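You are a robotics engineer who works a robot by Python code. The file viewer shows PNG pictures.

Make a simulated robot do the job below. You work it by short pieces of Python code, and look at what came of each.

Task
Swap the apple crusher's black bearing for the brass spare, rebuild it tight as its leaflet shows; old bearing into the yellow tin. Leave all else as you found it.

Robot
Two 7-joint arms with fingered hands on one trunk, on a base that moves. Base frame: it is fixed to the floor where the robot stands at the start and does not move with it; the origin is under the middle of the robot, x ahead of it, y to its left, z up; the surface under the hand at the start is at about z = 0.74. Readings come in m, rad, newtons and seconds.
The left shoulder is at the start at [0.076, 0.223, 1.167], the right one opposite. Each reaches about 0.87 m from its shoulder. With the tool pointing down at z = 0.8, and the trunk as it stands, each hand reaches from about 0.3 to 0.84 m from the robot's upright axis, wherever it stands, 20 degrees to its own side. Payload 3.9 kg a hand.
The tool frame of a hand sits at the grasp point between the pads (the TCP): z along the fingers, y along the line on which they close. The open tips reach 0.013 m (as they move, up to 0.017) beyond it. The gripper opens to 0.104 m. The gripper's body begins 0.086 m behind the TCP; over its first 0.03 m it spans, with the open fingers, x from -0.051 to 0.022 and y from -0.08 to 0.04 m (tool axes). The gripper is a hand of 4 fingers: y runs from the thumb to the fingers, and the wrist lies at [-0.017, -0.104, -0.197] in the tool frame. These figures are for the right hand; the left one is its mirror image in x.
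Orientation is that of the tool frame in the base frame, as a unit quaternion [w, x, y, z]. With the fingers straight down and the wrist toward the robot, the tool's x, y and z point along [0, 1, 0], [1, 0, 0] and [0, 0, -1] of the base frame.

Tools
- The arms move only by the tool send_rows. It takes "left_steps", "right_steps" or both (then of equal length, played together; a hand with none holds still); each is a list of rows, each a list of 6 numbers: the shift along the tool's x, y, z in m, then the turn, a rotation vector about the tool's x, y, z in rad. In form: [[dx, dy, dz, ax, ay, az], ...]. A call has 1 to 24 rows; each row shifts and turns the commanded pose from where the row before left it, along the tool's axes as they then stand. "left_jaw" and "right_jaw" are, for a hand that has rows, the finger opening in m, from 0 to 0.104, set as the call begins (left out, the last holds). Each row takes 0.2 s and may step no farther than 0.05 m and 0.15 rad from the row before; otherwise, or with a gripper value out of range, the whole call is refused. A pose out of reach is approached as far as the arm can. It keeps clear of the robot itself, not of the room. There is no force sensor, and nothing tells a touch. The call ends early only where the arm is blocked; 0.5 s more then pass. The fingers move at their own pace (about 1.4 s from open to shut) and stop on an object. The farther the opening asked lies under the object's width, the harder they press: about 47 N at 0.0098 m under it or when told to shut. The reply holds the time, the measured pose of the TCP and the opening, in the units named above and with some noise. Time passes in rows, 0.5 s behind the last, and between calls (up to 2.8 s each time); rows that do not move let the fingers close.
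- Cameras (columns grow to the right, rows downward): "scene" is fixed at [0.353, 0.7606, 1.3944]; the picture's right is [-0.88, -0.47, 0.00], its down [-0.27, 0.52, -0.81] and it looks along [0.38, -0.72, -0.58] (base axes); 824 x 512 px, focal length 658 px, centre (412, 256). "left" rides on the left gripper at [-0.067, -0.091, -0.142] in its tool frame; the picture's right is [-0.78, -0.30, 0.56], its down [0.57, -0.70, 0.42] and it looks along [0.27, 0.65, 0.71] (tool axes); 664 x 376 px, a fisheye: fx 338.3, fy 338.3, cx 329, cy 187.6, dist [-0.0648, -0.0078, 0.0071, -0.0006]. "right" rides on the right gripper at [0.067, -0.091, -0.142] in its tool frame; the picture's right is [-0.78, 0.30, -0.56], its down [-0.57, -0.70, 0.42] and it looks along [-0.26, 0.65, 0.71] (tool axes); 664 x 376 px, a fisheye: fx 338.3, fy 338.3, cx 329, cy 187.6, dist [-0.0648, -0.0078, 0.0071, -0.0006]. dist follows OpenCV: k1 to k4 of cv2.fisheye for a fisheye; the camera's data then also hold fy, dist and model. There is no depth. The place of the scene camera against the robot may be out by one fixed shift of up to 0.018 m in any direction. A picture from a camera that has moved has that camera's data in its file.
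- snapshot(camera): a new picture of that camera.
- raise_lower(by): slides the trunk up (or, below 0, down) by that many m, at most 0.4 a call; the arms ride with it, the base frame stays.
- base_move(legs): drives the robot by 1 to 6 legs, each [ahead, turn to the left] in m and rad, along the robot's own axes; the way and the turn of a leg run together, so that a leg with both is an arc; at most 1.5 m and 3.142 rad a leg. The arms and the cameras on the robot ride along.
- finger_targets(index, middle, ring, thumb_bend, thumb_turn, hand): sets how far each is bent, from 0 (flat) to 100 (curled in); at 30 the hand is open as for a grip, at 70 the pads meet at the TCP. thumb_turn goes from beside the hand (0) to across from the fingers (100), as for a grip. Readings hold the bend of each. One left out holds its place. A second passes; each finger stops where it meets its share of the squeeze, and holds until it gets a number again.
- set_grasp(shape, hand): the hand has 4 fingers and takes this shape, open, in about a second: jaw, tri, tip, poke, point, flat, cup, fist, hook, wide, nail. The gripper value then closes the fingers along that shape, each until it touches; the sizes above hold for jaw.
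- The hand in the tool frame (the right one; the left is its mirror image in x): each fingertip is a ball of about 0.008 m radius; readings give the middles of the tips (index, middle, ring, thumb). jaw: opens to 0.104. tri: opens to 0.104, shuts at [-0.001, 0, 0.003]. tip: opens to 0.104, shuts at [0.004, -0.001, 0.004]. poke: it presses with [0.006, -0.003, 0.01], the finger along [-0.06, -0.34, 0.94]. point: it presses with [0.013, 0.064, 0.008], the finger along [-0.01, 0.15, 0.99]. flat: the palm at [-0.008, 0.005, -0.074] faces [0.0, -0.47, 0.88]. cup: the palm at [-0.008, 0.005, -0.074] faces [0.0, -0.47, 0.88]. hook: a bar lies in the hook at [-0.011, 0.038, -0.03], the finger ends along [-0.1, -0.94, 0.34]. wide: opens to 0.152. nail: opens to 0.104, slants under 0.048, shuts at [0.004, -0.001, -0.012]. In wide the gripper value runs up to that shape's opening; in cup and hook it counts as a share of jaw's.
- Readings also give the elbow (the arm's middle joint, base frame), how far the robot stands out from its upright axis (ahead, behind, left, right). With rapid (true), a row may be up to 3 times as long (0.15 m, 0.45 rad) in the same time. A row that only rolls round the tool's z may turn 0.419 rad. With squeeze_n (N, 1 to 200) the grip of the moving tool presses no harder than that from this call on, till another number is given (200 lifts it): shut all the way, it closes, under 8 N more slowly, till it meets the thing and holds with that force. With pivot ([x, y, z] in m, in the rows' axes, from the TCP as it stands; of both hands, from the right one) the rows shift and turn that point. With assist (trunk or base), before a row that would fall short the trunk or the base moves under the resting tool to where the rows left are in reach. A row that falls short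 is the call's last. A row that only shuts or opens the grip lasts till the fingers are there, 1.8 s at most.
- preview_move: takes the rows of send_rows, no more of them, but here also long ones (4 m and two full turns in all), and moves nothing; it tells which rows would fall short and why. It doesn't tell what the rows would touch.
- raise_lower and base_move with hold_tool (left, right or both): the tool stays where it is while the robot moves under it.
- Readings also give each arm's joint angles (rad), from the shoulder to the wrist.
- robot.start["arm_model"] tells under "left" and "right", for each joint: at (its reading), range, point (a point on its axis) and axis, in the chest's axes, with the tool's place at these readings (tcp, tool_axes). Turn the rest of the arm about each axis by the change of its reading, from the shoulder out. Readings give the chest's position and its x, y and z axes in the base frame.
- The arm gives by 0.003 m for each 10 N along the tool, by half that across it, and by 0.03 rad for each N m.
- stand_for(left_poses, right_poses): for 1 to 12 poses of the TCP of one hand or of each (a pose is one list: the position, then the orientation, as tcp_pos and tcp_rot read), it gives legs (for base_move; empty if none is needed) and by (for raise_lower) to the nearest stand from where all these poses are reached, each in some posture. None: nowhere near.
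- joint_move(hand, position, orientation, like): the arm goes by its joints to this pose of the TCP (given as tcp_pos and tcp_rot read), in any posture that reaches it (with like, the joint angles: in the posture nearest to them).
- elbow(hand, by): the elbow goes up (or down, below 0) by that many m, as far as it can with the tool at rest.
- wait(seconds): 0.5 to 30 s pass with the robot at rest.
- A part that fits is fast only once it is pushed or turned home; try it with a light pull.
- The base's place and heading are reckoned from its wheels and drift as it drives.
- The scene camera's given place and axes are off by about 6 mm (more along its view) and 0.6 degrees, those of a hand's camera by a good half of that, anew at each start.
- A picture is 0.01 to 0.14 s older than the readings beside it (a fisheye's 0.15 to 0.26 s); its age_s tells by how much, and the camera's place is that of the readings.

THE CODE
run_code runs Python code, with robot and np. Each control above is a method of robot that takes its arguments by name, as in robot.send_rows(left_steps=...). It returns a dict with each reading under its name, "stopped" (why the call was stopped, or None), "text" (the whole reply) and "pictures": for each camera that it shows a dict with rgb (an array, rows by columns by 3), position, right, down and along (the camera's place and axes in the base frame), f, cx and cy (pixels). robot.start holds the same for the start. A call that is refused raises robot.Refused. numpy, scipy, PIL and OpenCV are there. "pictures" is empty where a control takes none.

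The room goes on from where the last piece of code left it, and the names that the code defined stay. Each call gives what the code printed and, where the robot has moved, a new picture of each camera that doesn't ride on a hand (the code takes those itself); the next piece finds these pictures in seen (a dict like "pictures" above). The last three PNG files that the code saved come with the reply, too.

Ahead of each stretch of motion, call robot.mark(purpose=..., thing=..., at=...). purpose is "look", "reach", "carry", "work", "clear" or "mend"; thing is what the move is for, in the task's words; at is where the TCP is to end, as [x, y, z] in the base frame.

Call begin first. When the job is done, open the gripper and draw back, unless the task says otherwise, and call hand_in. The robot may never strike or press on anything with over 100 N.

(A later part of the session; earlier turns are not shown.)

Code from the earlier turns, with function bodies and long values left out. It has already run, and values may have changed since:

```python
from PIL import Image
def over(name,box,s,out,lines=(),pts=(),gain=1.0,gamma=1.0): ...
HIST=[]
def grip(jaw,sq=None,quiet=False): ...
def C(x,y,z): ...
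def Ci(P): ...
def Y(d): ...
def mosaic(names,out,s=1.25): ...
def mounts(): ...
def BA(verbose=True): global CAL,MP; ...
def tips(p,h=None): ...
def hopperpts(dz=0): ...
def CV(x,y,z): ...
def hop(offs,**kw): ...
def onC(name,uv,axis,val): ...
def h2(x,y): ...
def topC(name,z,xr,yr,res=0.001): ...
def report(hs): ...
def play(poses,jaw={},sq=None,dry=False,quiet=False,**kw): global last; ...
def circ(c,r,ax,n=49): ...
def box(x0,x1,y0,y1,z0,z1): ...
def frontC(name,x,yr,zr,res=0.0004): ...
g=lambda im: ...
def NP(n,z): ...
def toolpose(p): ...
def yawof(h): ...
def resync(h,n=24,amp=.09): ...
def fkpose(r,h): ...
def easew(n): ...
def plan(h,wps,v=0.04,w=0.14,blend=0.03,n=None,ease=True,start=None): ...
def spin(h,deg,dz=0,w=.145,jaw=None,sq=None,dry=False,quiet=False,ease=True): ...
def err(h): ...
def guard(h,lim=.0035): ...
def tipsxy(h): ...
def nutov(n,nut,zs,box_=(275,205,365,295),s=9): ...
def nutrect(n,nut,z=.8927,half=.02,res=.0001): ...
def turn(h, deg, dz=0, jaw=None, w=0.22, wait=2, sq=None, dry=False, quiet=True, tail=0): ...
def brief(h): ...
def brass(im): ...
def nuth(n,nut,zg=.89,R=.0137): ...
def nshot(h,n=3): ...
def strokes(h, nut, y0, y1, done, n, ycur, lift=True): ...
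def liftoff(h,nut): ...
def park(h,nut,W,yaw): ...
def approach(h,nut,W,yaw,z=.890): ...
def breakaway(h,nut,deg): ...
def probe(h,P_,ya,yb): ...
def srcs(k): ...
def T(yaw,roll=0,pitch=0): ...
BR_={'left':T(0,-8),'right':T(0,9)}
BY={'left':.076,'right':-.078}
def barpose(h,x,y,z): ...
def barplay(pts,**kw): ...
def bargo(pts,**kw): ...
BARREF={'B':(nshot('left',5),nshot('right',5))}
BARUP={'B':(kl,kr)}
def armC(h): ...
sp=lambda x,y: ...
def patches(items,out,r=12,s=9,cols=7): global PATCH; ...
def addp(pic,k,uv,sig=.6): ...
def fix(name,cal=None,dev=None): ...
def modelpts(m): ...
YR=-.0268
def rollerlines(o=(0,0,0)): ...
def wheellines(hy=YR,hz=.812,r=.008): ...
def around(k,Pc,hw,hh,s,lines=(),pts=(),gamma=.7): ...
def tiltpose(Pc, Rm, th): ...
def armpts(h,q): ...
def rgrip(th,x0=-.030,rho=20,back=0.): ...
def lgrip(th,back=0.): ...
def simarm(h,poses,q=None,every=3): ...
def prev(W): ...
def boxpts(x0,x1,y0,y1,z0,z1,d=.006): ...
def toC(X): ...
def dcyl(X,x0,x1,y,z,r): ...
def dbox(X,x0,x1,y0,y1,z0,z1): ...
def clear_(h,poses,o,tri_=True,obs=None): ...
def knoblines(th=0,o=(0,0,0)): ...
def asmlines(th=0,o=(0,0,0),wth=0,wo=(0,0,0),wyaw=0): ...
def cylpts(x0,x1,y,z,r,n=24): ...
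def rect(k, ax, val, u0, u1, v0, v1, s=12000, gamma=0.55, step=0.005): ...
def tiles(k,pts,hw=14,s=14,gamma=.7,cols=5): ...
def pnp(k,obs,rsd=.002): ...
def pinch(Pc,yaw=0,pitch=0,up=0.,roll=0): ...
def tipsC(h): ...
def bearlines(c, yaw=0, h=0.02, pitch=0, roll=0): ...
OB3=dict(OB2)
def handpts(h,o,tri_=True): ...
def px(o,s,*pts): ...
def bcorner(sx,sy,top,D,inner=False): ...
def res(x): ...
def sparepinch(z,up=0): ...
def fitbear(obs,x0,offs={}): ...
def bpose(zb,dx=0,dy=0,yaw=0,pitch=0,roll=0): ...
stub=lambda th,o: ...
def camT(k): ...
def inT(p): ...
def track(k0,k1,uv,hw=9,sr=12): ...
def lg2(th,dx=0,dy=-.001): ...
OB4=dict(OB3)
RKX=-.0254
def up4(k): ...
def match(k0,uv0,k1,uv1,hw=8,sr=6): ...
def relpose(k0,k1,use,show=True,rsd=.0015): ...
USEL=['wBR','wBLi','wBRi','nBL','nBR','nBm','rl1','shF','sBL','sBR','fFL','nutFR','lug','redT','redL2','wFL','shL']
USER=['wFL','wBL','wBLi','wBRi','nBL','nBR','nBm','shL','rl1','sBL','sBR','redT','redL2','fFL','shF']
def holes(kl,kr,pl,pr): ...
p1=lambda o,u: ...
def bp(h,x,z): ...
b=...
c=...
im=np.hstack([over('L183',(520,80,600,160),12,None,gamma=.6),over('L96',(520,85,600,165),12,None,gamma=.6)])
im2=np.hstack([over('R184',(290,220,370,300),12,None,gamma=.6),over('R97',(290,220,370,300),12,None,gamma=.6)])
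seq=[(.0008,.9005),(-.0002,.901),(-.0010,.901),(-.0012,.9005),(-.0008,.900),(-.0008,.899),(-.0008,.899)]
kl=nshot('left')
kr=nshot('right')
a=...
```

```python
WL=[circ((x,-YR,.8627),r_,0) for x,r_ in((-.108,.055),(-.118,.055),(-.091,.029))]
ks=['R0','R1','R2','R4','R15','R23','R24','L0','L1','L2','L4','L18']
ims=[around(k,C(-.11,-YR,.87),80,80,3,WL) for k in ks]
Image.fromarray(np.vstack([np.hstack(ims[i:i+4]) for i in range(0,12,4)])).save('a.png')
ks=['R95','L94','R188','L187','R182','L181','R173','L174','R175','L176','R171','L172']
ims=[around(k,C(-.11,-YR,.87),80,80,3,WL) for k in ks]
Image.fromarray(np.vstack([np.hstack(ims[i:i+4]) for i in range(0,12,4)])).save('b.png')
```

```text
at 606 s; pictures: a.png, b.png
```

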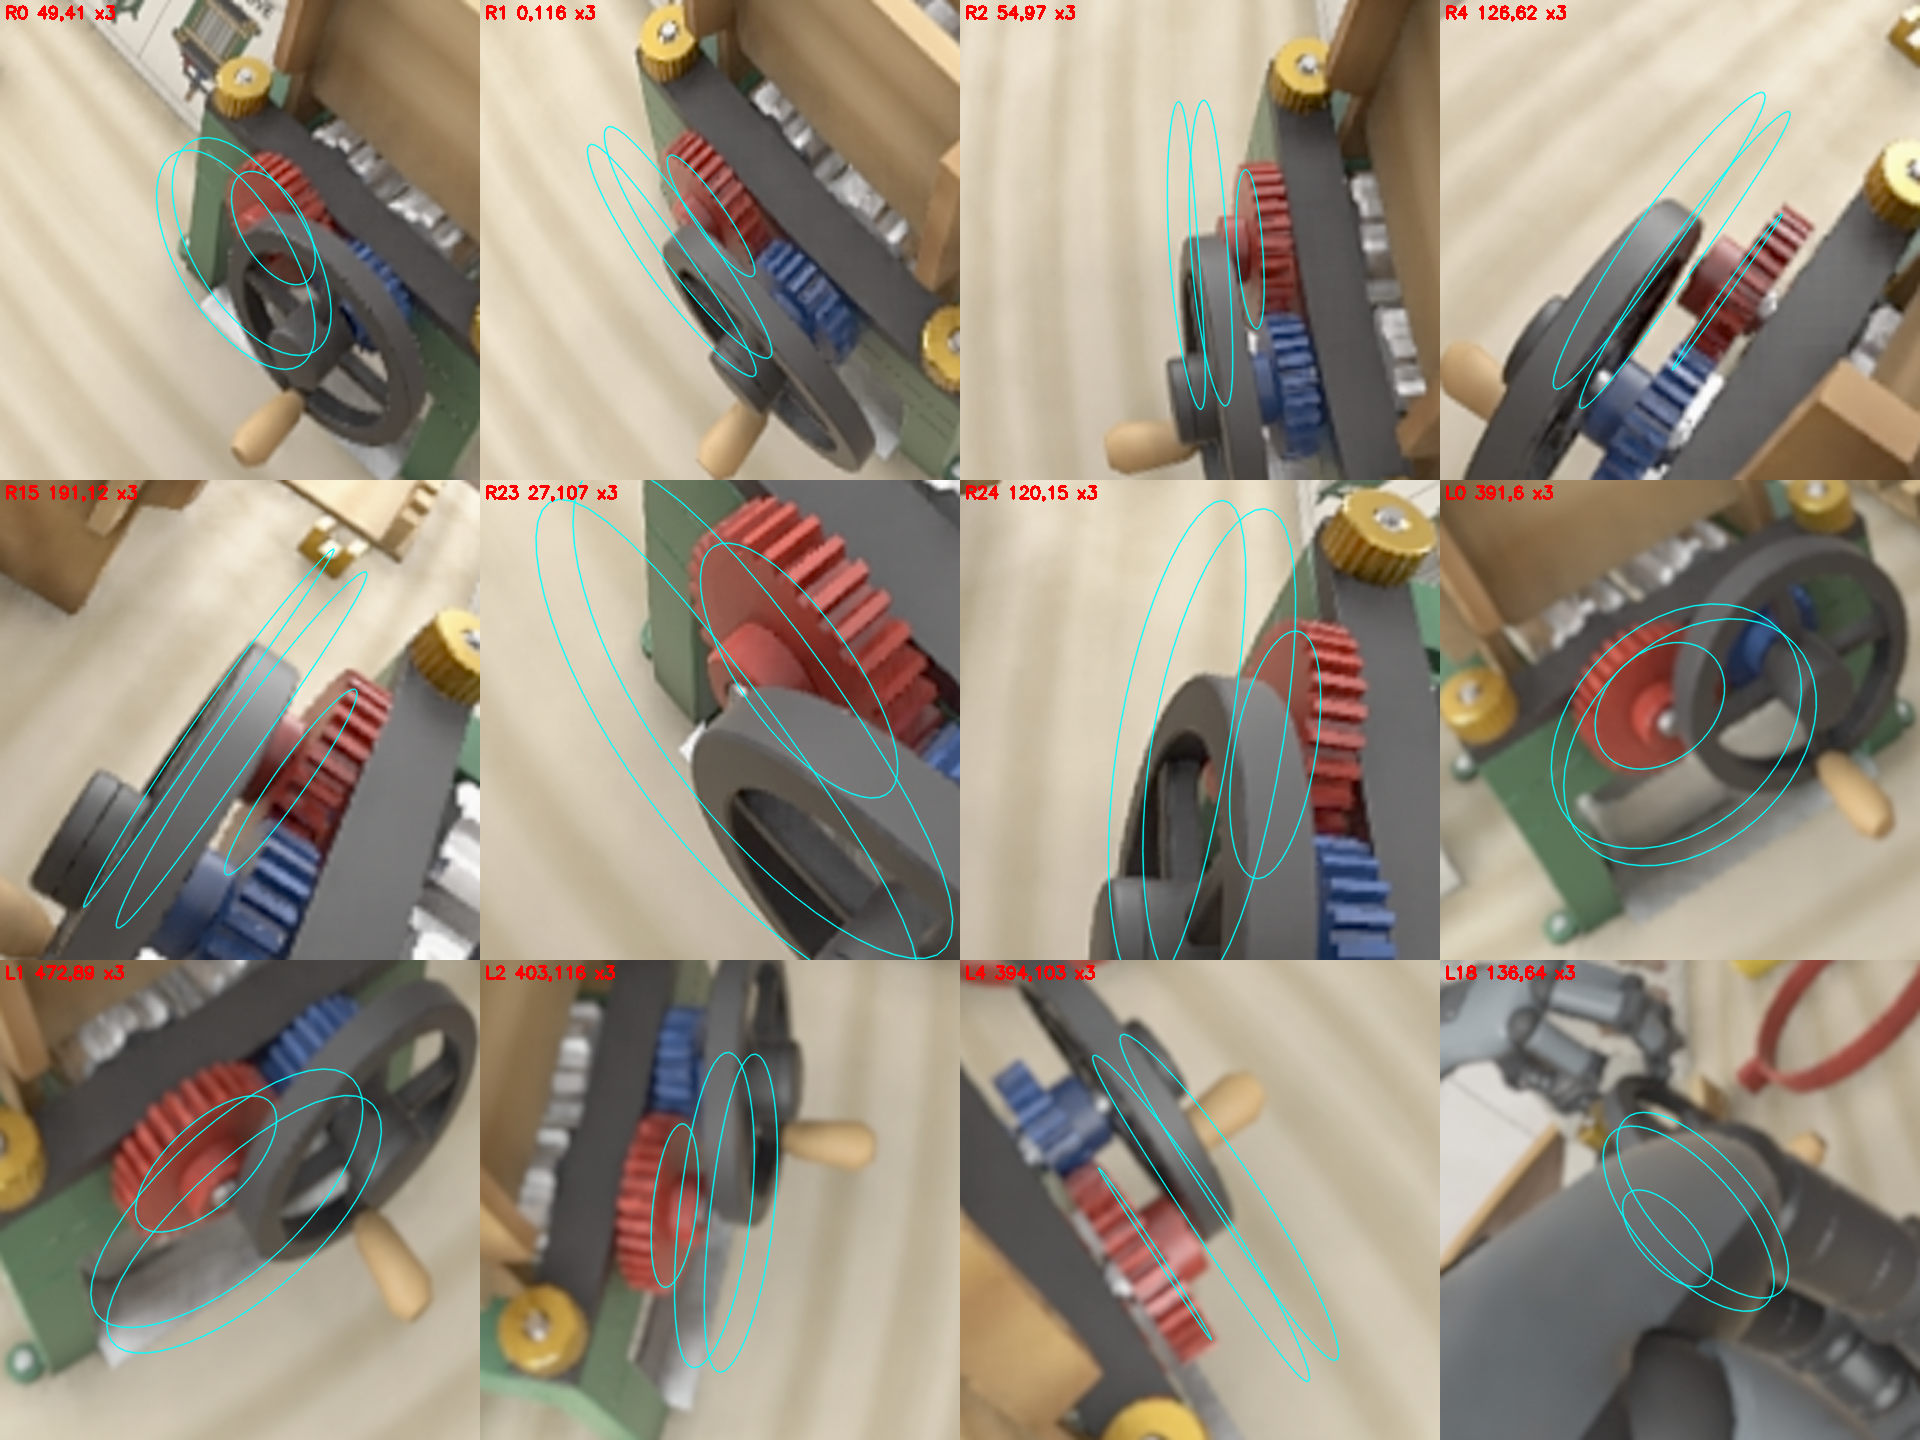

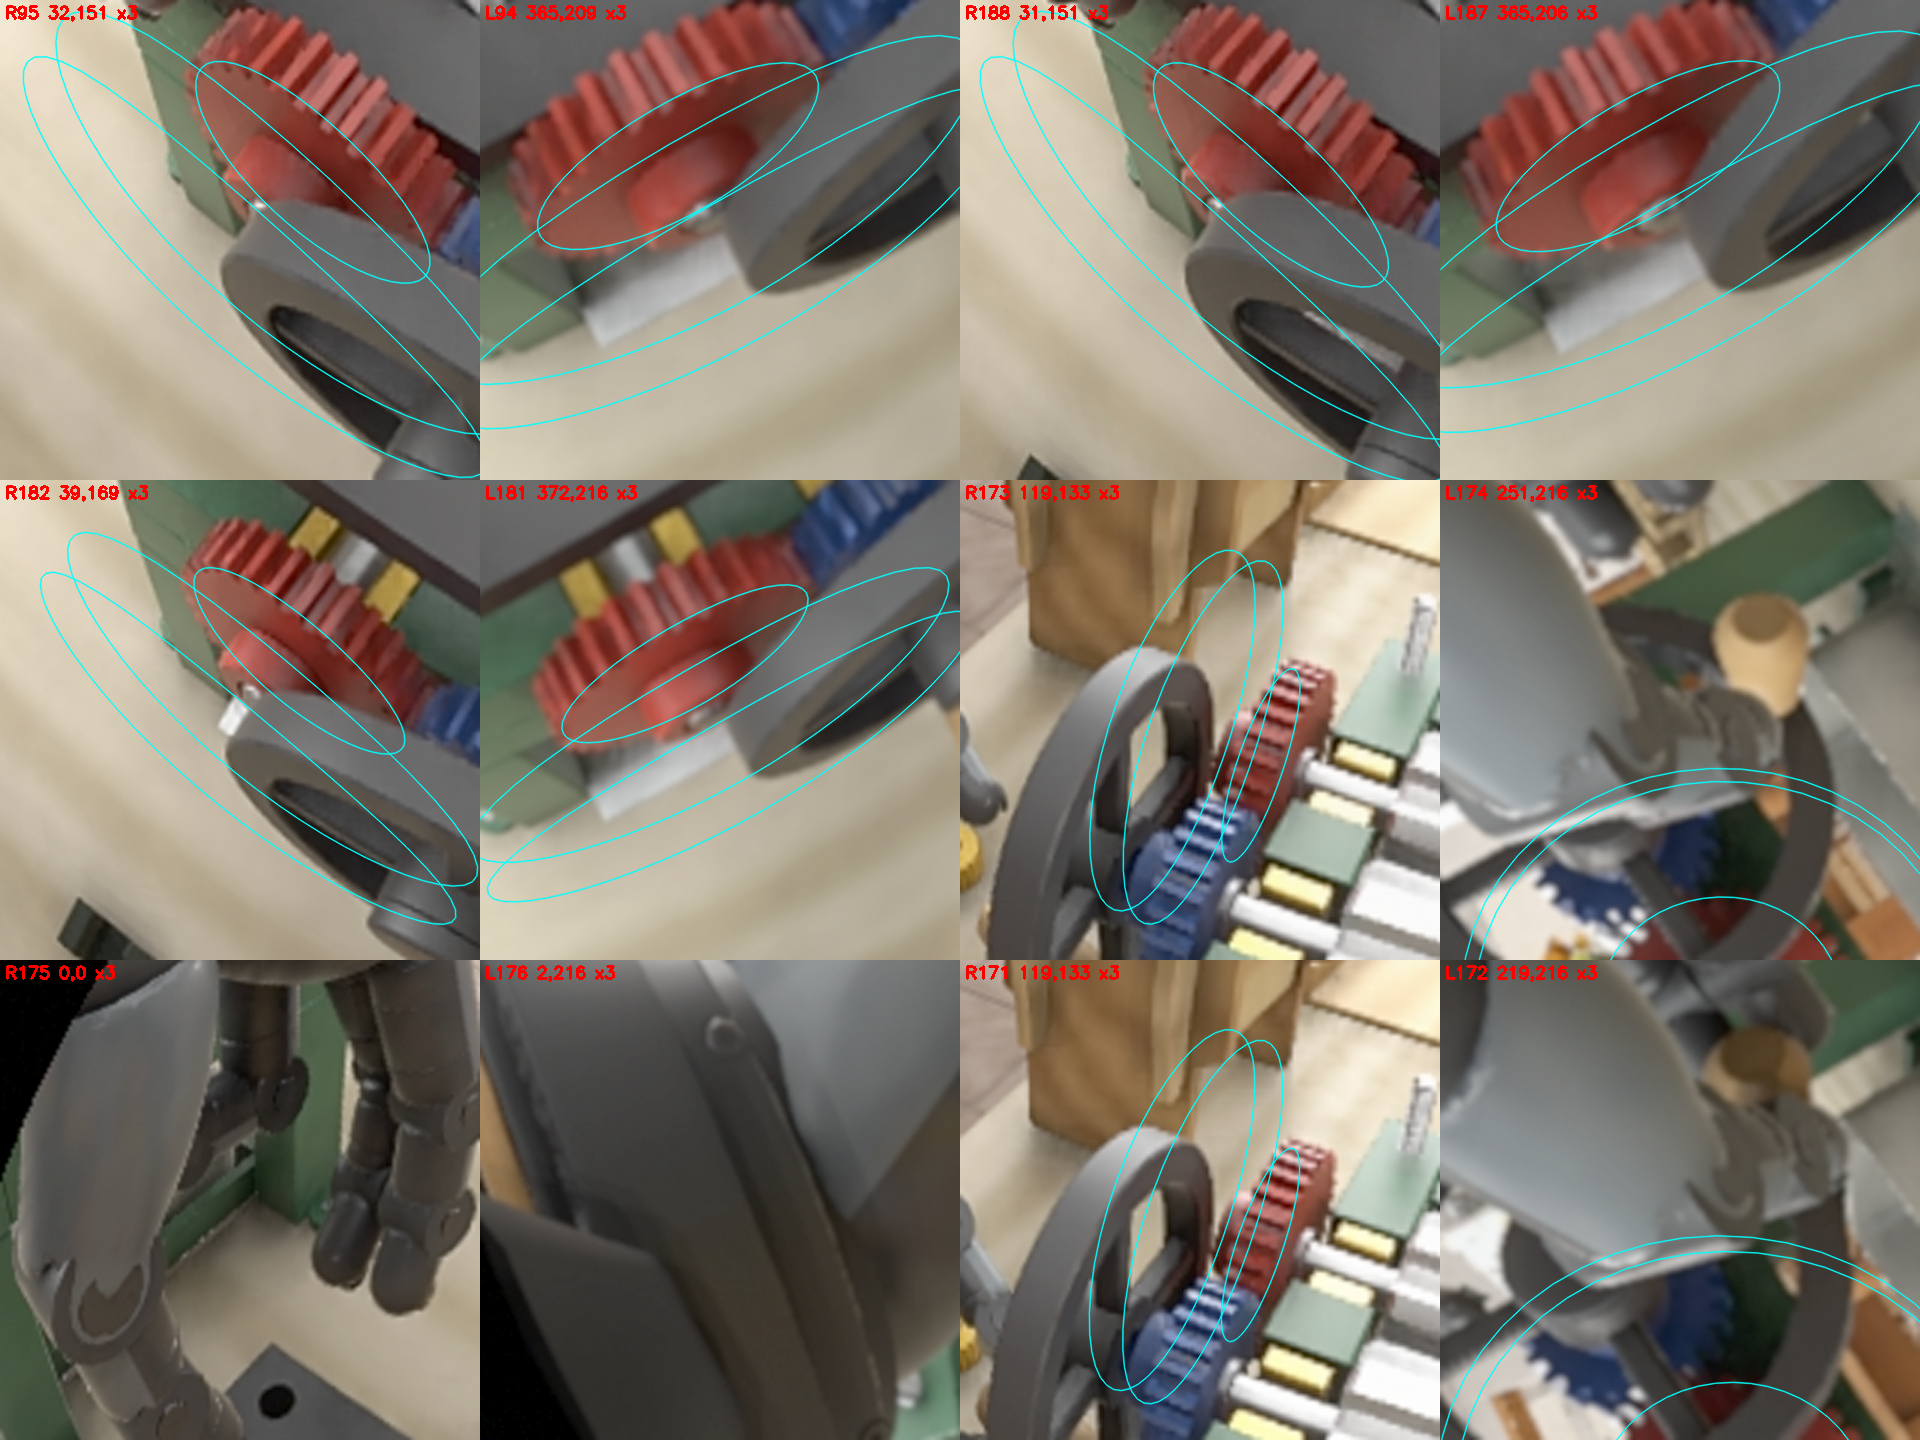

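```python
WL=[circ((x,YR,.8627),r_,0) for x,r_ in((-.108,.055),(-.118,.055),(-.091,.030))]+[circ((-.091,-YR,.8627),.03,0)]
ks=['R2','R4','R15','R23','R24','L4']
ims=[around(k,C(-.11,YR,.88),110,110,3,WL) for k in ks]
Image.fromarray(np.vstack([np.hstack(ims[i:i+3]) for i in range(0,6,3)])).save('a.png')
ks=['R95','R188','R173','L94','L187','R182']
ims=[around(k,C(-.11,YR,.88),110,110,3,WL) for k in ks]
Image.fromarray(np.vstack([np.hstack(ims[i:i+3]) for i in range(0,6,3)])).save('b.png')
```

```text
at 606 s; pictures: a.png, b.png
```

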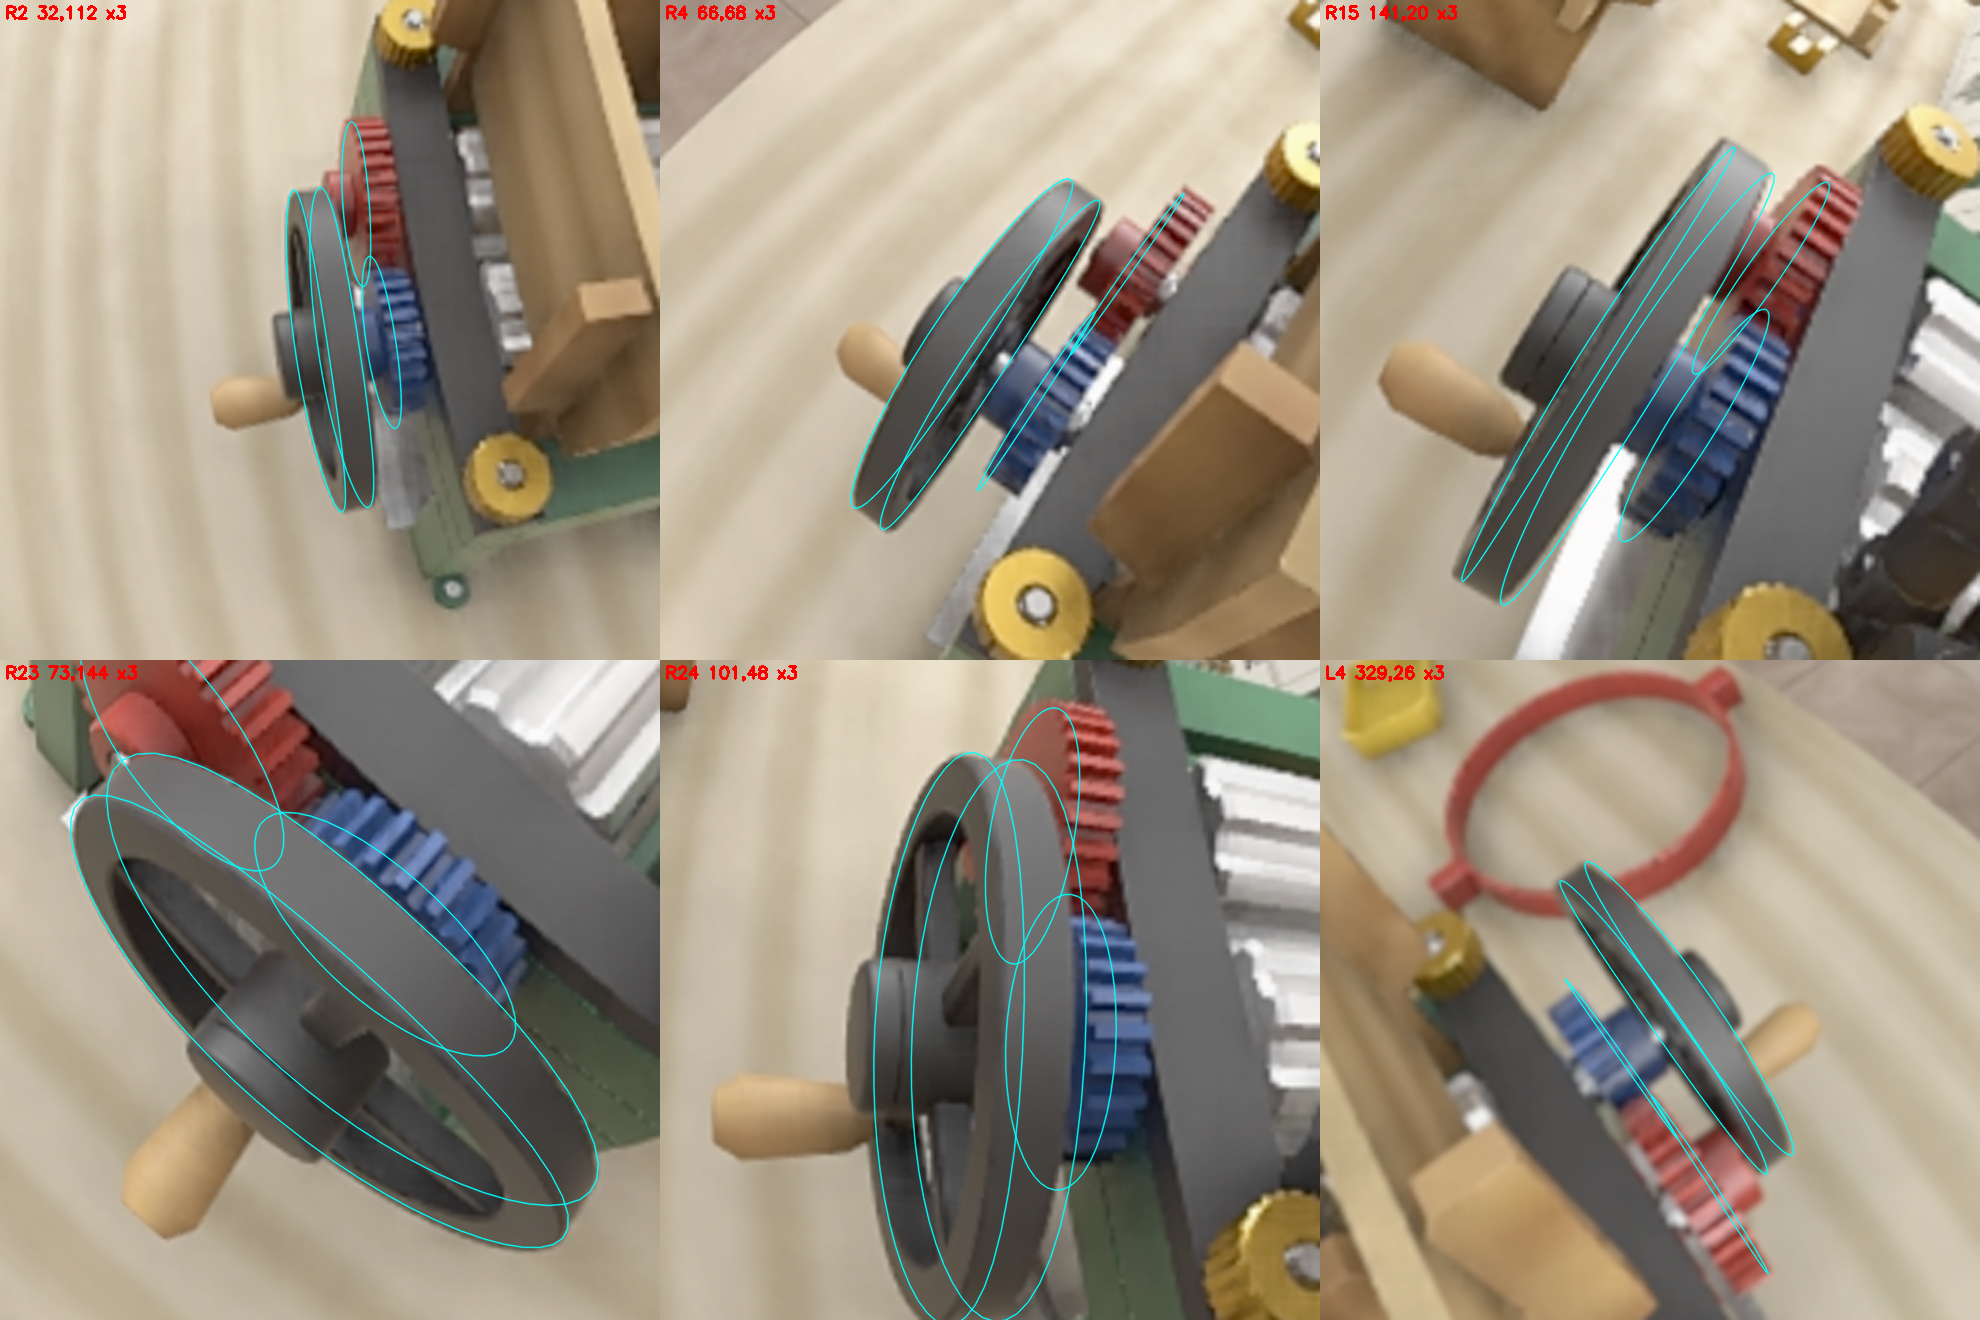

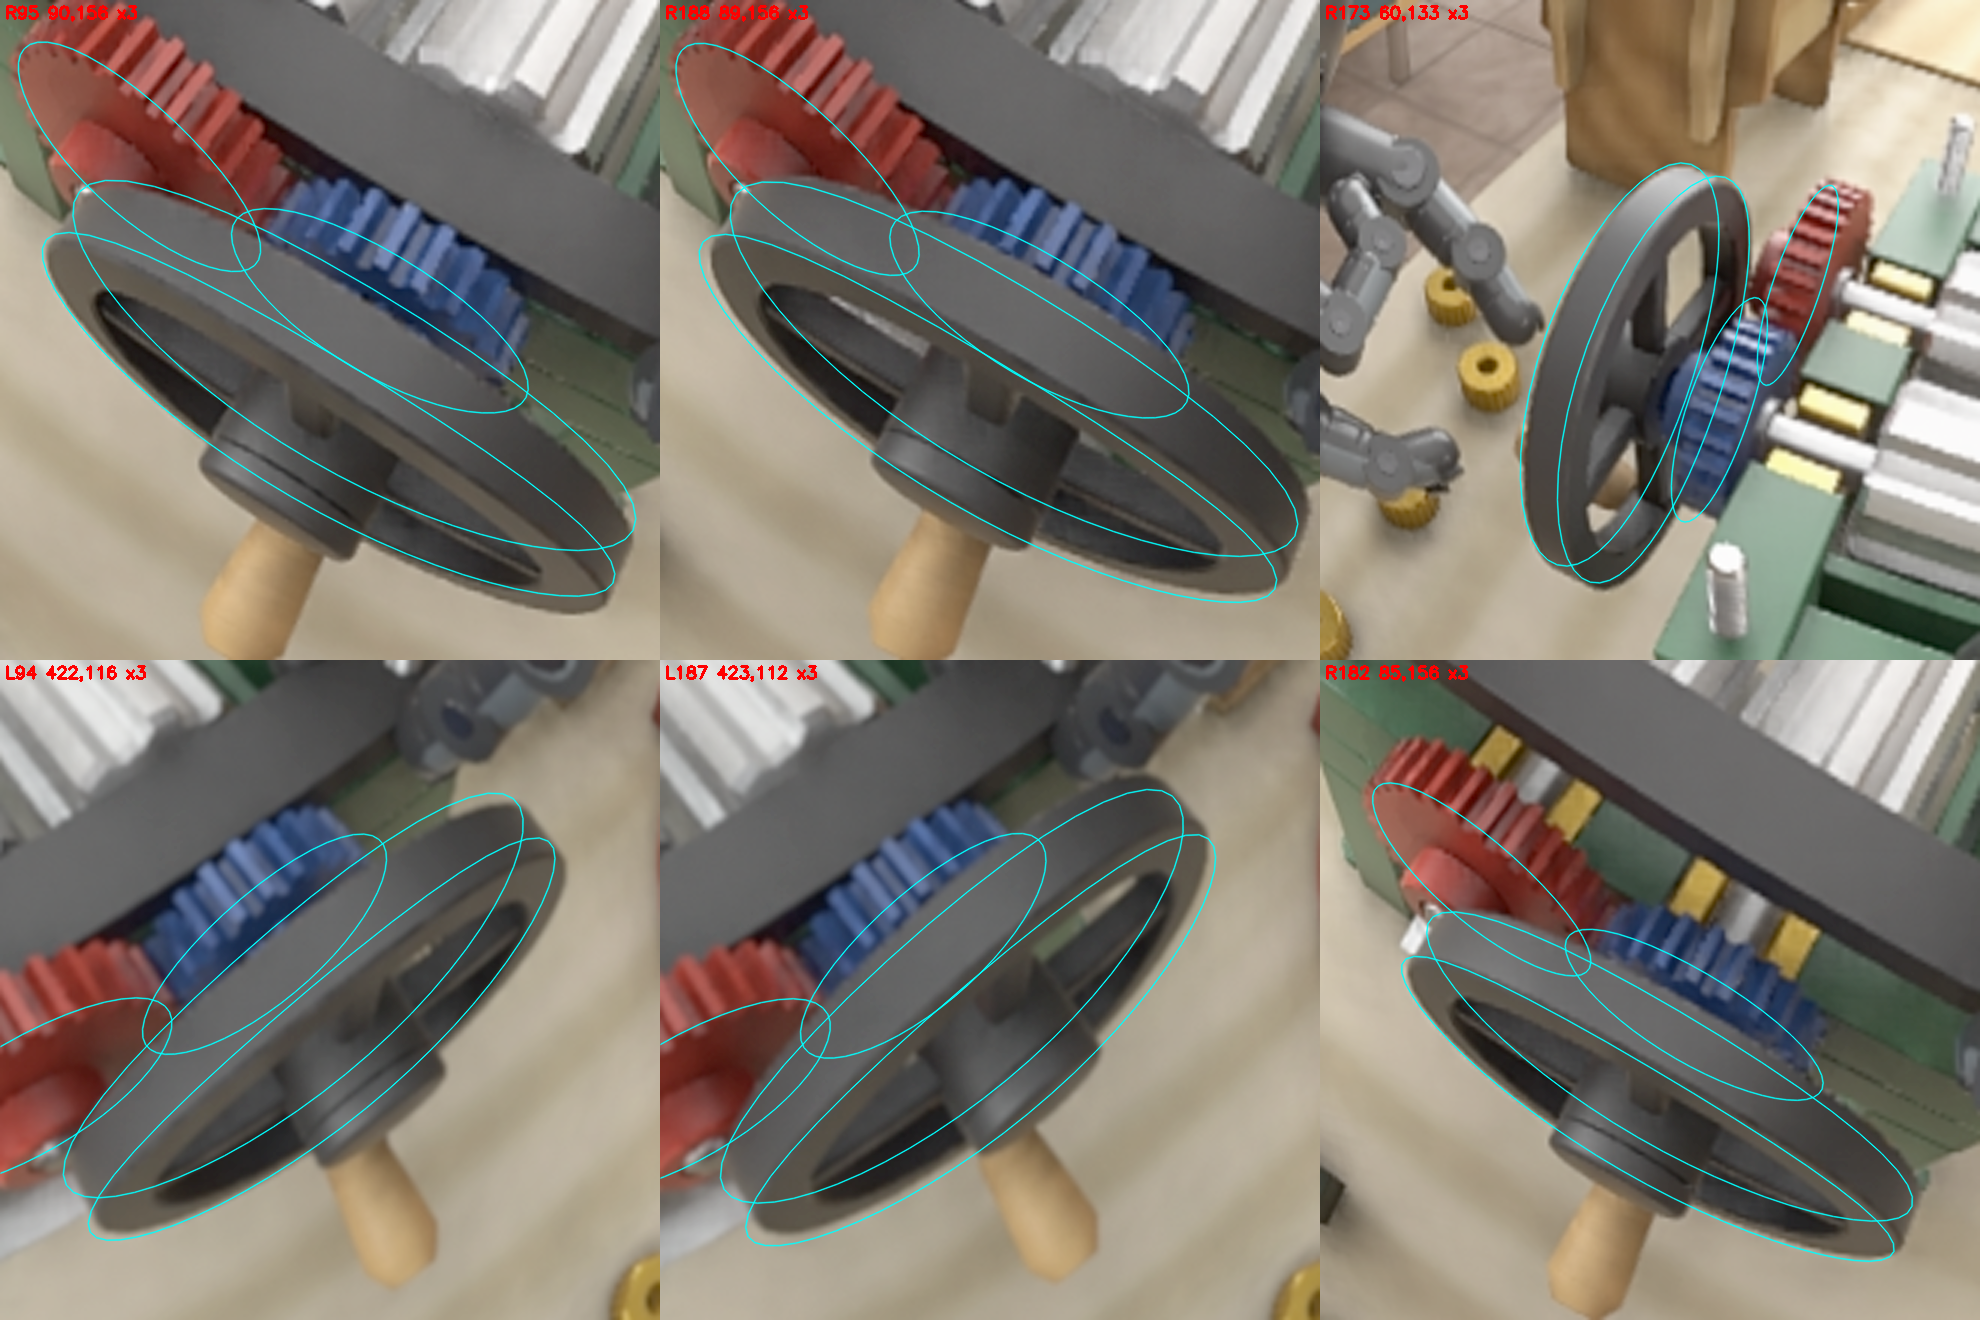

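```python
for i,(cm,r) in enumerate(HIST):
    if 335<r['time_s']<400 or r['time_s']>575:
        print(i,r['time_s'],Ci(cm['left'][0]).round(4),Ci(cm['right'][0]).round(4),r['left_opening'],r['right_opening'])
print(OB4.keys(),OB3.keys())
```

```text
95 336.7 [-0.2416  0.3084  0.9282] [0.0637 0.0861 0.89  ] 0.0286 0.0408
96 337.2 [-0.2416  0.3084  0.9282] [0.064  0.0843 0.89  ] 0.0286 0.0408
97 341.1 [-0.2416  0.3084  0.9282] [0.064  0.0843 0.8902] 0.0286 0.0192
98 343.1 [-0.2416  0.3084  0.9282] [0.064  0.0843 0.8945] 0.0286 0.036
99 346.1 [-0.2416  0.3084  0.9282] [0.064  0.0843 0.8945] 0.0286 0.036
100 350.7 [-0.2416  0.3084  0.9282] [0.064  0.0843 0.8952] 0.0286 0.0204
101 355.4 [-0.2416  0.3084  0.9282] [0.064  0.0843 0.8945] 0.0286 0.0358
102 359.9 [-0.2416  0.3084  0.9282] [0.064  0.0843 0.8952] 0.0286 0.0187
103 364.6 [-0.2416  0.3084  0.9282] [0.064  0.0843 0.8945] 0.0286 0.0361
104 369.2 [-0.2416  0.3084  0.9282] [0.064  0.0843 0.8952] 0.0286 0.0196
105 373.9 [-0.2416  0.3084  0.9282] [0.064  0.0843 0.8945] 0.0286 0.037
106 378.6 [-0.2416  0.3084  0.9282] [0.064  0.0843 0.8952] 0.0286 0.0195
107 383.5 [-0.2416  0.3084  0.9282] [0.064  0.0843 0.8945] 0.0286 0.0364
108 388.2 [-0.2416  0.3084  0.9282] [0.064  0.0843 0.8952] 0.0286 0.0197
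109 393.0 [-0.2416  0.3084  0.9282] [0.064  0.0843 0.8945] 0.0286 0.0366
110 397.5 [-0.2416  0.3084  0.9282] [0.064  0.0843 0.8952] 0.0286 0.0182
184 577.1 [-0.1483 -0.0312  0.8312] [-0.0066 -0.0443  0.9331] 0.0095 0.0594
185 578.7 [-0.1457 -0.0307  0.8137] [-0.0066 -0.0443  0.9331] 0.0094 0.0594
186 581.0 [-0.1772 -0.0343  0.8307] [-0.0066 -0.0443  0.9331] 0.0382 0.0594
187 593.5 [-0.0254 -0.189   0.82  ] [-0.0254 -0.343   0.82  ] 0.0382 0.0389
188 594.7 [-0.0258 -0.189   0.789 ] [-0.0258 -0.343   0.789 ] 0.0382 0.0389
189 595.8 [-0.0258 -0.189   0.789 ] [-0.0258 -0.343   0.789 ] 0.0174 0.0179
190 597.5 [-0.0258 -0.189   0.83  ] [-0.0258 -0.343   0.83  ] 0.0183 0.0183
191 600.7 [-0.0644  0.076   0.909 ] [-0.0644 -0.078   0.909 ] 0.0183 0.0187
192 603.0 [-0.0657  0.077   0.899 ] [-0.0627 -0.077   0.899 ] 0.0187 0.0197
193 604.6 [-0.0657  0.077   0.899 ] [-0.0652 -0.0768  0.899 ] 0.0186 0.0188
194 606.4 [-0.0657  0.0765  0.877 ] [-0.065  -0.0775  0.877 ] 0.0186 0.0192
dict_keys(['red', 'frame', 'studs', 'hopper', 'table', 'lroll', 'wheel', 'hub', 'knob', 'rroll', 'ring']) dict_keys(['red', 'frame', 'studs', 'hopper', 'table', 'lroll', 'tray', 'nuts', 'leaflet', 'cradle'])
at 606 s; pictures: none, as the robot has not moved
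```

```python
for i,(cm,r) in enumerate(HIST):
    if 400<r['time_s']<480:
        print(i,r['time_s'],Ci(cm['left'][0]).round(4),Ci(cm['right'][0]).round(4),r['left_opening'],r['right_opening'])
pts=[(-.0644,0,.93),(-.05,-.05,.945),(RKX,-.24,.945),(RKX-.0004,-.265,.90),(RKX-.0004,-.265,.81)]
W={h:[barpose(h,*p) for p in pts] for h in('left','right')}
n=max(len(plan(h,W[h],blend=.03)) for h in W)
PS={h:plan(h,W[h],n=n,blend=.03) for h in W}
print(n); prev(PS)
for h in W: clear_(h,PS[h]+[barpose(h,RKX-.0004,-.265,.7785)],.038,True,obs=OB4)
simarm('left',PS['left']+[barpose('left',RKX-.0004,-.265,.7785)],every=4)
```

```text
111 402.4 [-0.2416  0.3084  0.9282] [0.064  0.0843 0.8945] 0.0286 0.0368
112 407.1 [-0.2416  0.3084  0.9282] [0.064  0.0843 0.8952] 0.0286 0.019
113 411.9 [-0.2416  0.3084  0.9282] [0.064  0.0843 0.8945] 0.0286 0.0377
114 416.6 [-0.2416  0.3084  0.9282] [0.064  0.0843 0.8952] 0.0286 0.0204
115 421.5 [-0.2416  0.3084  0.9282] [0.064  0.0843 0.8947] 0.0286 0.0375
116 426.5 [-0.2416  0.3084  0.9282] [0.064  0.0843 0.8984] 0.0286 0.0205
117 427.6 [-0.2416  0.3084  0.9282] [0.064  0.0843 0.9024] 0.0286 0.0197
118 431.8 [-0.2416  0.3084  0.9282] [-0.2704  0.0601  0.753 ] 0.0286 0.0184
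119 433.4 [-0.2416  0.3084  0.9282] [-0.2704  0.0601  0.753 ] 0.0286 0.0359
120 437.0 [-0.2416  0.3084  0.9282] [ 0.0638 -0.0639  0.9085] 0.0286 0.0364
121 438.3 [-0.2416  0.3084  0.9282] [ 0.0638 -0.0639  0.8785] 0.0286 0.0364
122 440.2 [-0.2416  0.3084  0.9282] [ 0.0638 -0.0639  0.8785] 0.0286 0.0164
123 441.5 [-0.2416  0.3084  0.9282] [ 0.0638 -0.0639  0.8865] 0.0286 0.017
124 442.4 [-0.2416  0.3084  0.9282] [ 0.0638 -0.0639  0.8925] 0.0286 0.0173
125 443.6 [-0.2417  0.3085  0.9281] [ 0.0638 -0.0639  0.879 ] 0.0286 0.017
126 448.2 [0.0638 0.0761 0.91  ] [ 0.0638 -0.0779  0.8805] 0.0369 0.0379
127 449.3 [0.0638 0.0761 0.8795] [ 0.0638 -0.0779  0.8795] 0.0369 0.0379
128 451.4 [0.0638 0.0761 0.8795] [ 0.0638 -0.0779  0.8795] 0.0181 0.0203
129 453.3 [0.0638 0.0761 0.912 ] [ 0.0638 -0.0779  0.912 ] 0.0185 0.0197
130 456.2 [-0.0254 -0.1889  0.86  ] [-0.0254 -0.3429  0.86  ] 0.0185 0.0197
131 458.2 [-0.0254 -0.1889  0.779 ] [-0.0254 -0.3429  0.779 ] 0.0185 0.0197
132 459.8 [-0.0254 -0.1889  0.779 ] [-0.0254 -0.3429  0.779 ] 0.0371 0.0395
133 462.9 [-0.0646  0.0761  0.915 ] [-0.0646 -0.0779  0.915 ] 0.0373 0.0396
134 464.2 [-0.0646  0.0761  0.8795] [-0.0646 -0.0779  0.8795] 0.0373 0.0396
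135 465.5 [-0.0646  0.0761  0.8795] [-0.0646 -0.0779  0.8795] 0.0207 0.0177
136 467.8 [-0.0646  0.0761  0.912 ] [-0.0646 -0.0779  0.912 ] 0.0204 0.0189
137 470.9 [-0.0254 -0.1889  0.83  ] [-0.0254 -0.3429  0.83  ] 0.0201 0.0189
138 472.3 [-0.0254 -0.1889  0.79  ] [-0.0254 -0.3429  0.79  ] 0.0201 0.0189
139 473.7 [-0.0254 -0.1889  0.79  ] [-0.0254 -0.3429  0.79  ] 0.0397 0.038
140 476.9 [-0.085  0.15   0.96 ] [-0.0005 -0.0268  0.936 ] 0.0394 0.0382
13
13 ['every row is in reach']
left {'red': (0.0126, 0), 'frame': (0.0122, 0), 'studs': (0.0138, 0), 'hopper': (0.0903, 0), 'table': (0.024, 13), 'lroll': (0.0127, 0), 'wheel': (0.0312, 3), 'hub': (0.0625, 4), 'knob': (0.0958, 13), 'rroll': (0.0434, 4), 'ring': (0.0073, 13)}
right {'red': (0.0638, 0), 'frame': (0.0119, 0), 'studs': (0.0142, 0), 'hopper': (0.2268, 0), 'table': (0.0237, 13), 'lroll': (0.0618, 0), 'wheel': (0.0062, 0), 'hub': (0.0314, 0), 'knob': (0.0718, 0), 'rroll': (0.0139, 0), 'ring': (0.0073, 13)}
left 0 [-0.065  0.076  0.896] e 0.0000 [ 0.9   0.98 -1.17  2.16  0.58 -1.21  1.41] elb [-0.357  0.416  1.087] wr [-0.17   0.12   1.088]
left 4 [-0.041 -0.044  0.945] e 0.0000 [ 1.14  0.63 -1.2   1.95  0.66 -1.39  1.49] elb [-0.28   0.322  1.095] wr [-0.145  0.     1.137]
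left 8 [-0.026 -0.18   0.915] e 0.0000 [ 1.28  0.19 -1.31  1.5   0.62 -1.35  1.57] elb [-0.253  0.192  1.093] wr [-0.13  -0.136  1.107]
left 12 [-0.026 -0.189  0.81 ] e 0.0001 [ 1.17  0.09 -1.46  1.3   0.5  -1.16  1.64] elb [-0.27   0.172  1.053] wr [-0.13  -0.145  1.002]
left 13 [-0.026 -0.189  0.778] e 0.0000 [ 1.14  0.05 -1.51  1.22  0.47 -1.1   1.66] elb [-0.277  0.165  1.041] wr [-0.13  -0.145  0.971]
at 606 s; pictures: scene
```

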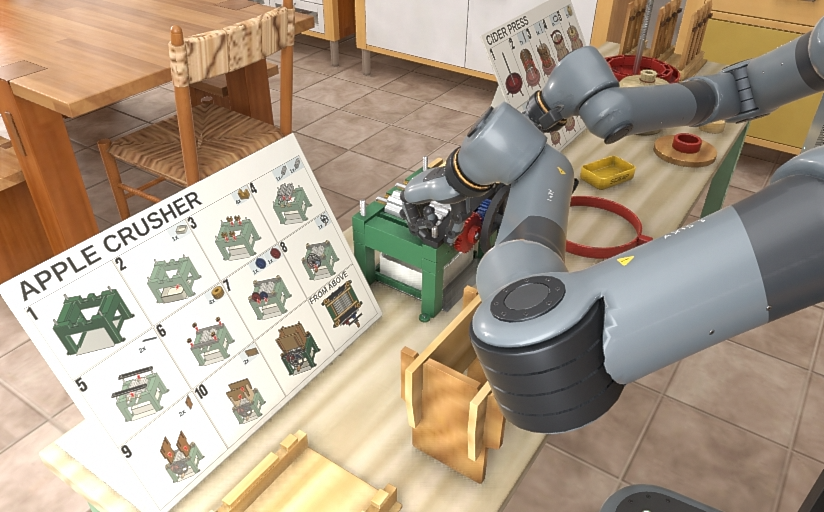

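```python
robot.mark(purpose='clear',thing='front bar',at=list(C(-.0644,0,.93)))
grip({'left':.038,'right':.038},quiet=True)
robot.mark(purpose='reach',thing='rear bar',at=list(C(RKX,-.265,.7785)))
pts=[(-.0646,0,.925),(-.05,-.05,.945),(RKX,-.24,.945),(RKX-.0004,-.265,.90),(RKX-.0004,-.265,.805)]
W={h:[barpose(h,*p) for p in pts] for h in('left','right')}
PS={h:plan(h,W[h],n=15,blend=.03) for h in W}
play({h:PS[h]+[PS[h][-1]]*2 for h in PS})
kl=nshot('left'); kr=nshot('right'); print(kl,kr)
BLn=[[C(RKX+s*.012,y,.7785) for y in np.linspace(-.265-.098,-.265+.098,20)] for s in(-1,1)]
a=np.hstack([over(kl,(280,30,640,330),2.7,None,BLn,gamma=.7),over(kr,(30,30,390,330),2.7,None,BLn,gamma=.7)])
Image.fromarray(a).save('a.png')
```

```text
left t 611.7 C [-0.0258 -0.189   0.805 ] err [-0.8 -0.7 -0.9] fk [-0.7 -1.   1. ] deg [ 0.29  0.15 -0.  ] [0.25 0.08 0.06] open 0.0388 [56.0, 55.0, 95.0, 55.0, 100.0] q [1.164, 0.077, -1.464, 1.286, 0.497, -1.161, 1.635] cz 1.1673
right t 611.7 C [-0.0258 -0.343   0.805 ] err [-0.8 -1.  -3.1] fk [-0.2 -0.7 -1.7] deg [0.02 0.04 0.09] [-0.01 -0.05  0.15] open 0.0375 [56.0, 55.0, 95.0, 56.0, 100.0] q [-0.058, 1.098, -0.264, 1.948, 0.744, -0.855, 0.7] cz 1.1673
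L189 R190
at 612 s; pictures: scene, a.png
```

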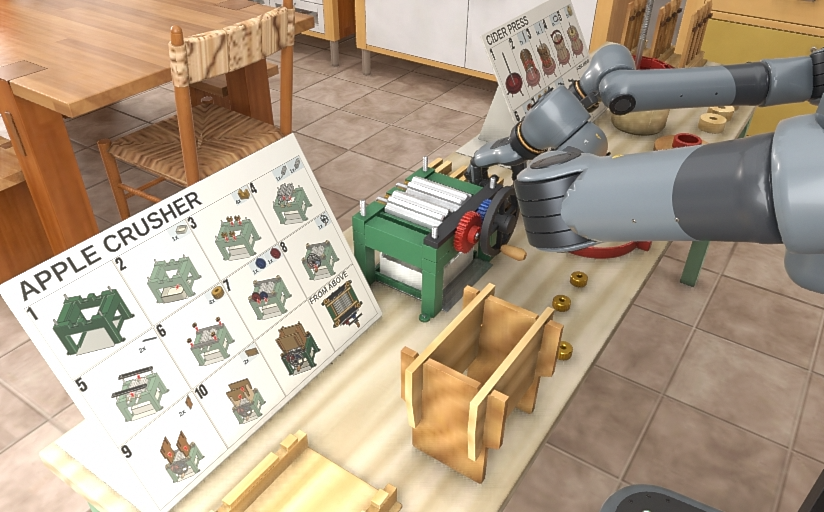

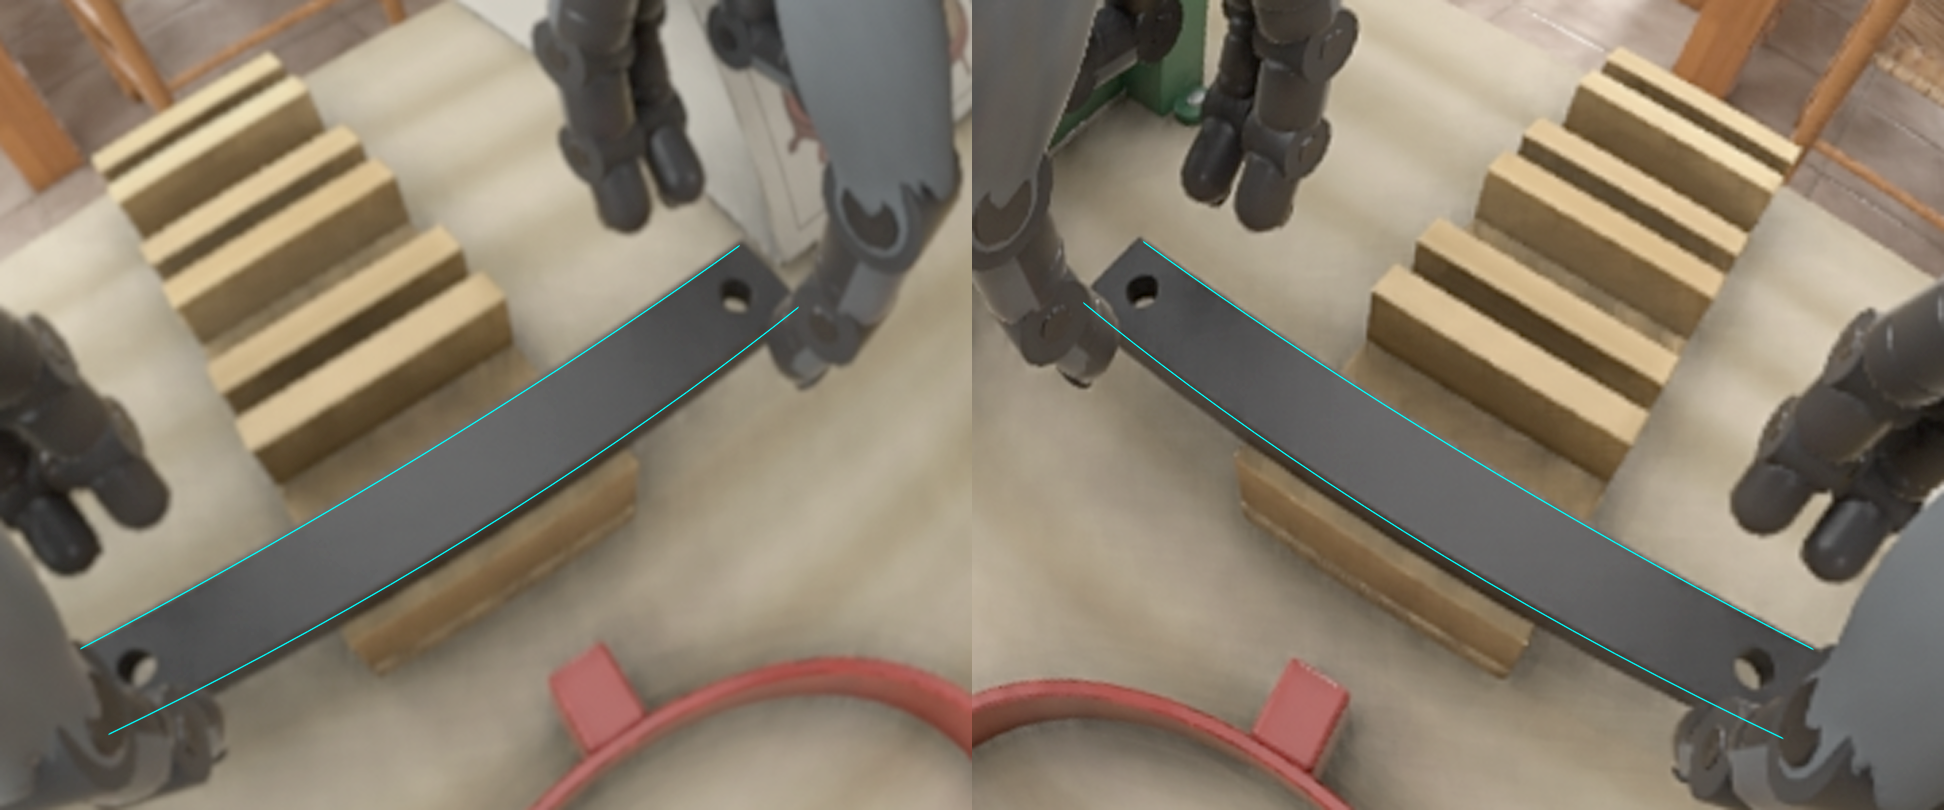

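```python
barplay([(RKX-.0002,-.265,z) for z in(.798,.789,.782,.779,.779)],quiet=True)
grip({'left':.014,'right':.014})
robot.mark(purpose='carry',thing='rear bar',at=list(C(.0638,0,.878)))
barplay([(RKX-.0002,-.265,z) for z in(.781,.787,.797,.81,.82,.82)])
kl=nshot('left'); kr=nshot('right'); print(kl,kr)
a=np.vstack([np.hstack([over(a_,(280,30,640,330),2.7,None,gamma=.7),over(b_,(30,30,390,330),2.7,None,gamma=.7)]) for a_,b_ in((kl,kr),BARUP['B'])])
Image.fromarray(a).save('a.png')
```

```text
left t 614.5 C [-0.0256 -0.189   0.779 ] err [-2.1  0.4 -0.9] fk [-2.1 -0.8  0.8] deg [0.13 0.17 0.16] [0.05 0.24 0.12] open 0.0188 [63.0, 63.0, 99.0, 61.0, 100.0] q [1.141, 0.054, -1.506, 1.229, 0.478, -1.107, 1.66] cz 1.1668
right t 614.5 C [-0.0256 -0.343   0.779 ] err [-1.2  0.4 -0.7] fk [-0.4 -0.3 -0.4] deg [0.02 0.03 0.25] [-0.07 -0.01  0.17] open 0.0183 [63.0, 63.0, 98.0, 62.0, 100.0] q [-0.052, 1.056, -0.302, 1.899, 0.703, -0.819, 0.688] cz 1.1668
left t 616.2 C [-0.0256 -0.189   0.82  ] err [1.5 0.2 0.8] fk [ 0.7 -0.1  0.2] deg [ 0.22  0.23 -0.01] [0.15 0.18 0.03] open 0.0197 [63.0, 63.0, 100.0, 62.0, 100.0] q [1.194, 0.099, -1.452, 1.323, 0.529, -1.182, 1.632] cz 1.1651
right t 616.2 C [-0.0256 -0.343   0.82  ] err [-0.7 -0.4 -1.5] fk [ 0.3 -1.1 -0.8] deg [0.02 0.04 0.09] [-0.08 -0.07  0.06] open 0.0192 [63.0, 63.0, 100.0, 62.0, 100.0] q [-0.059, 1.122, -0.232, 1.979, 0.773, -0.887, 0.705] cz 1.1651
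L191 R192
at 616 s; pictures: scene, a.png
```

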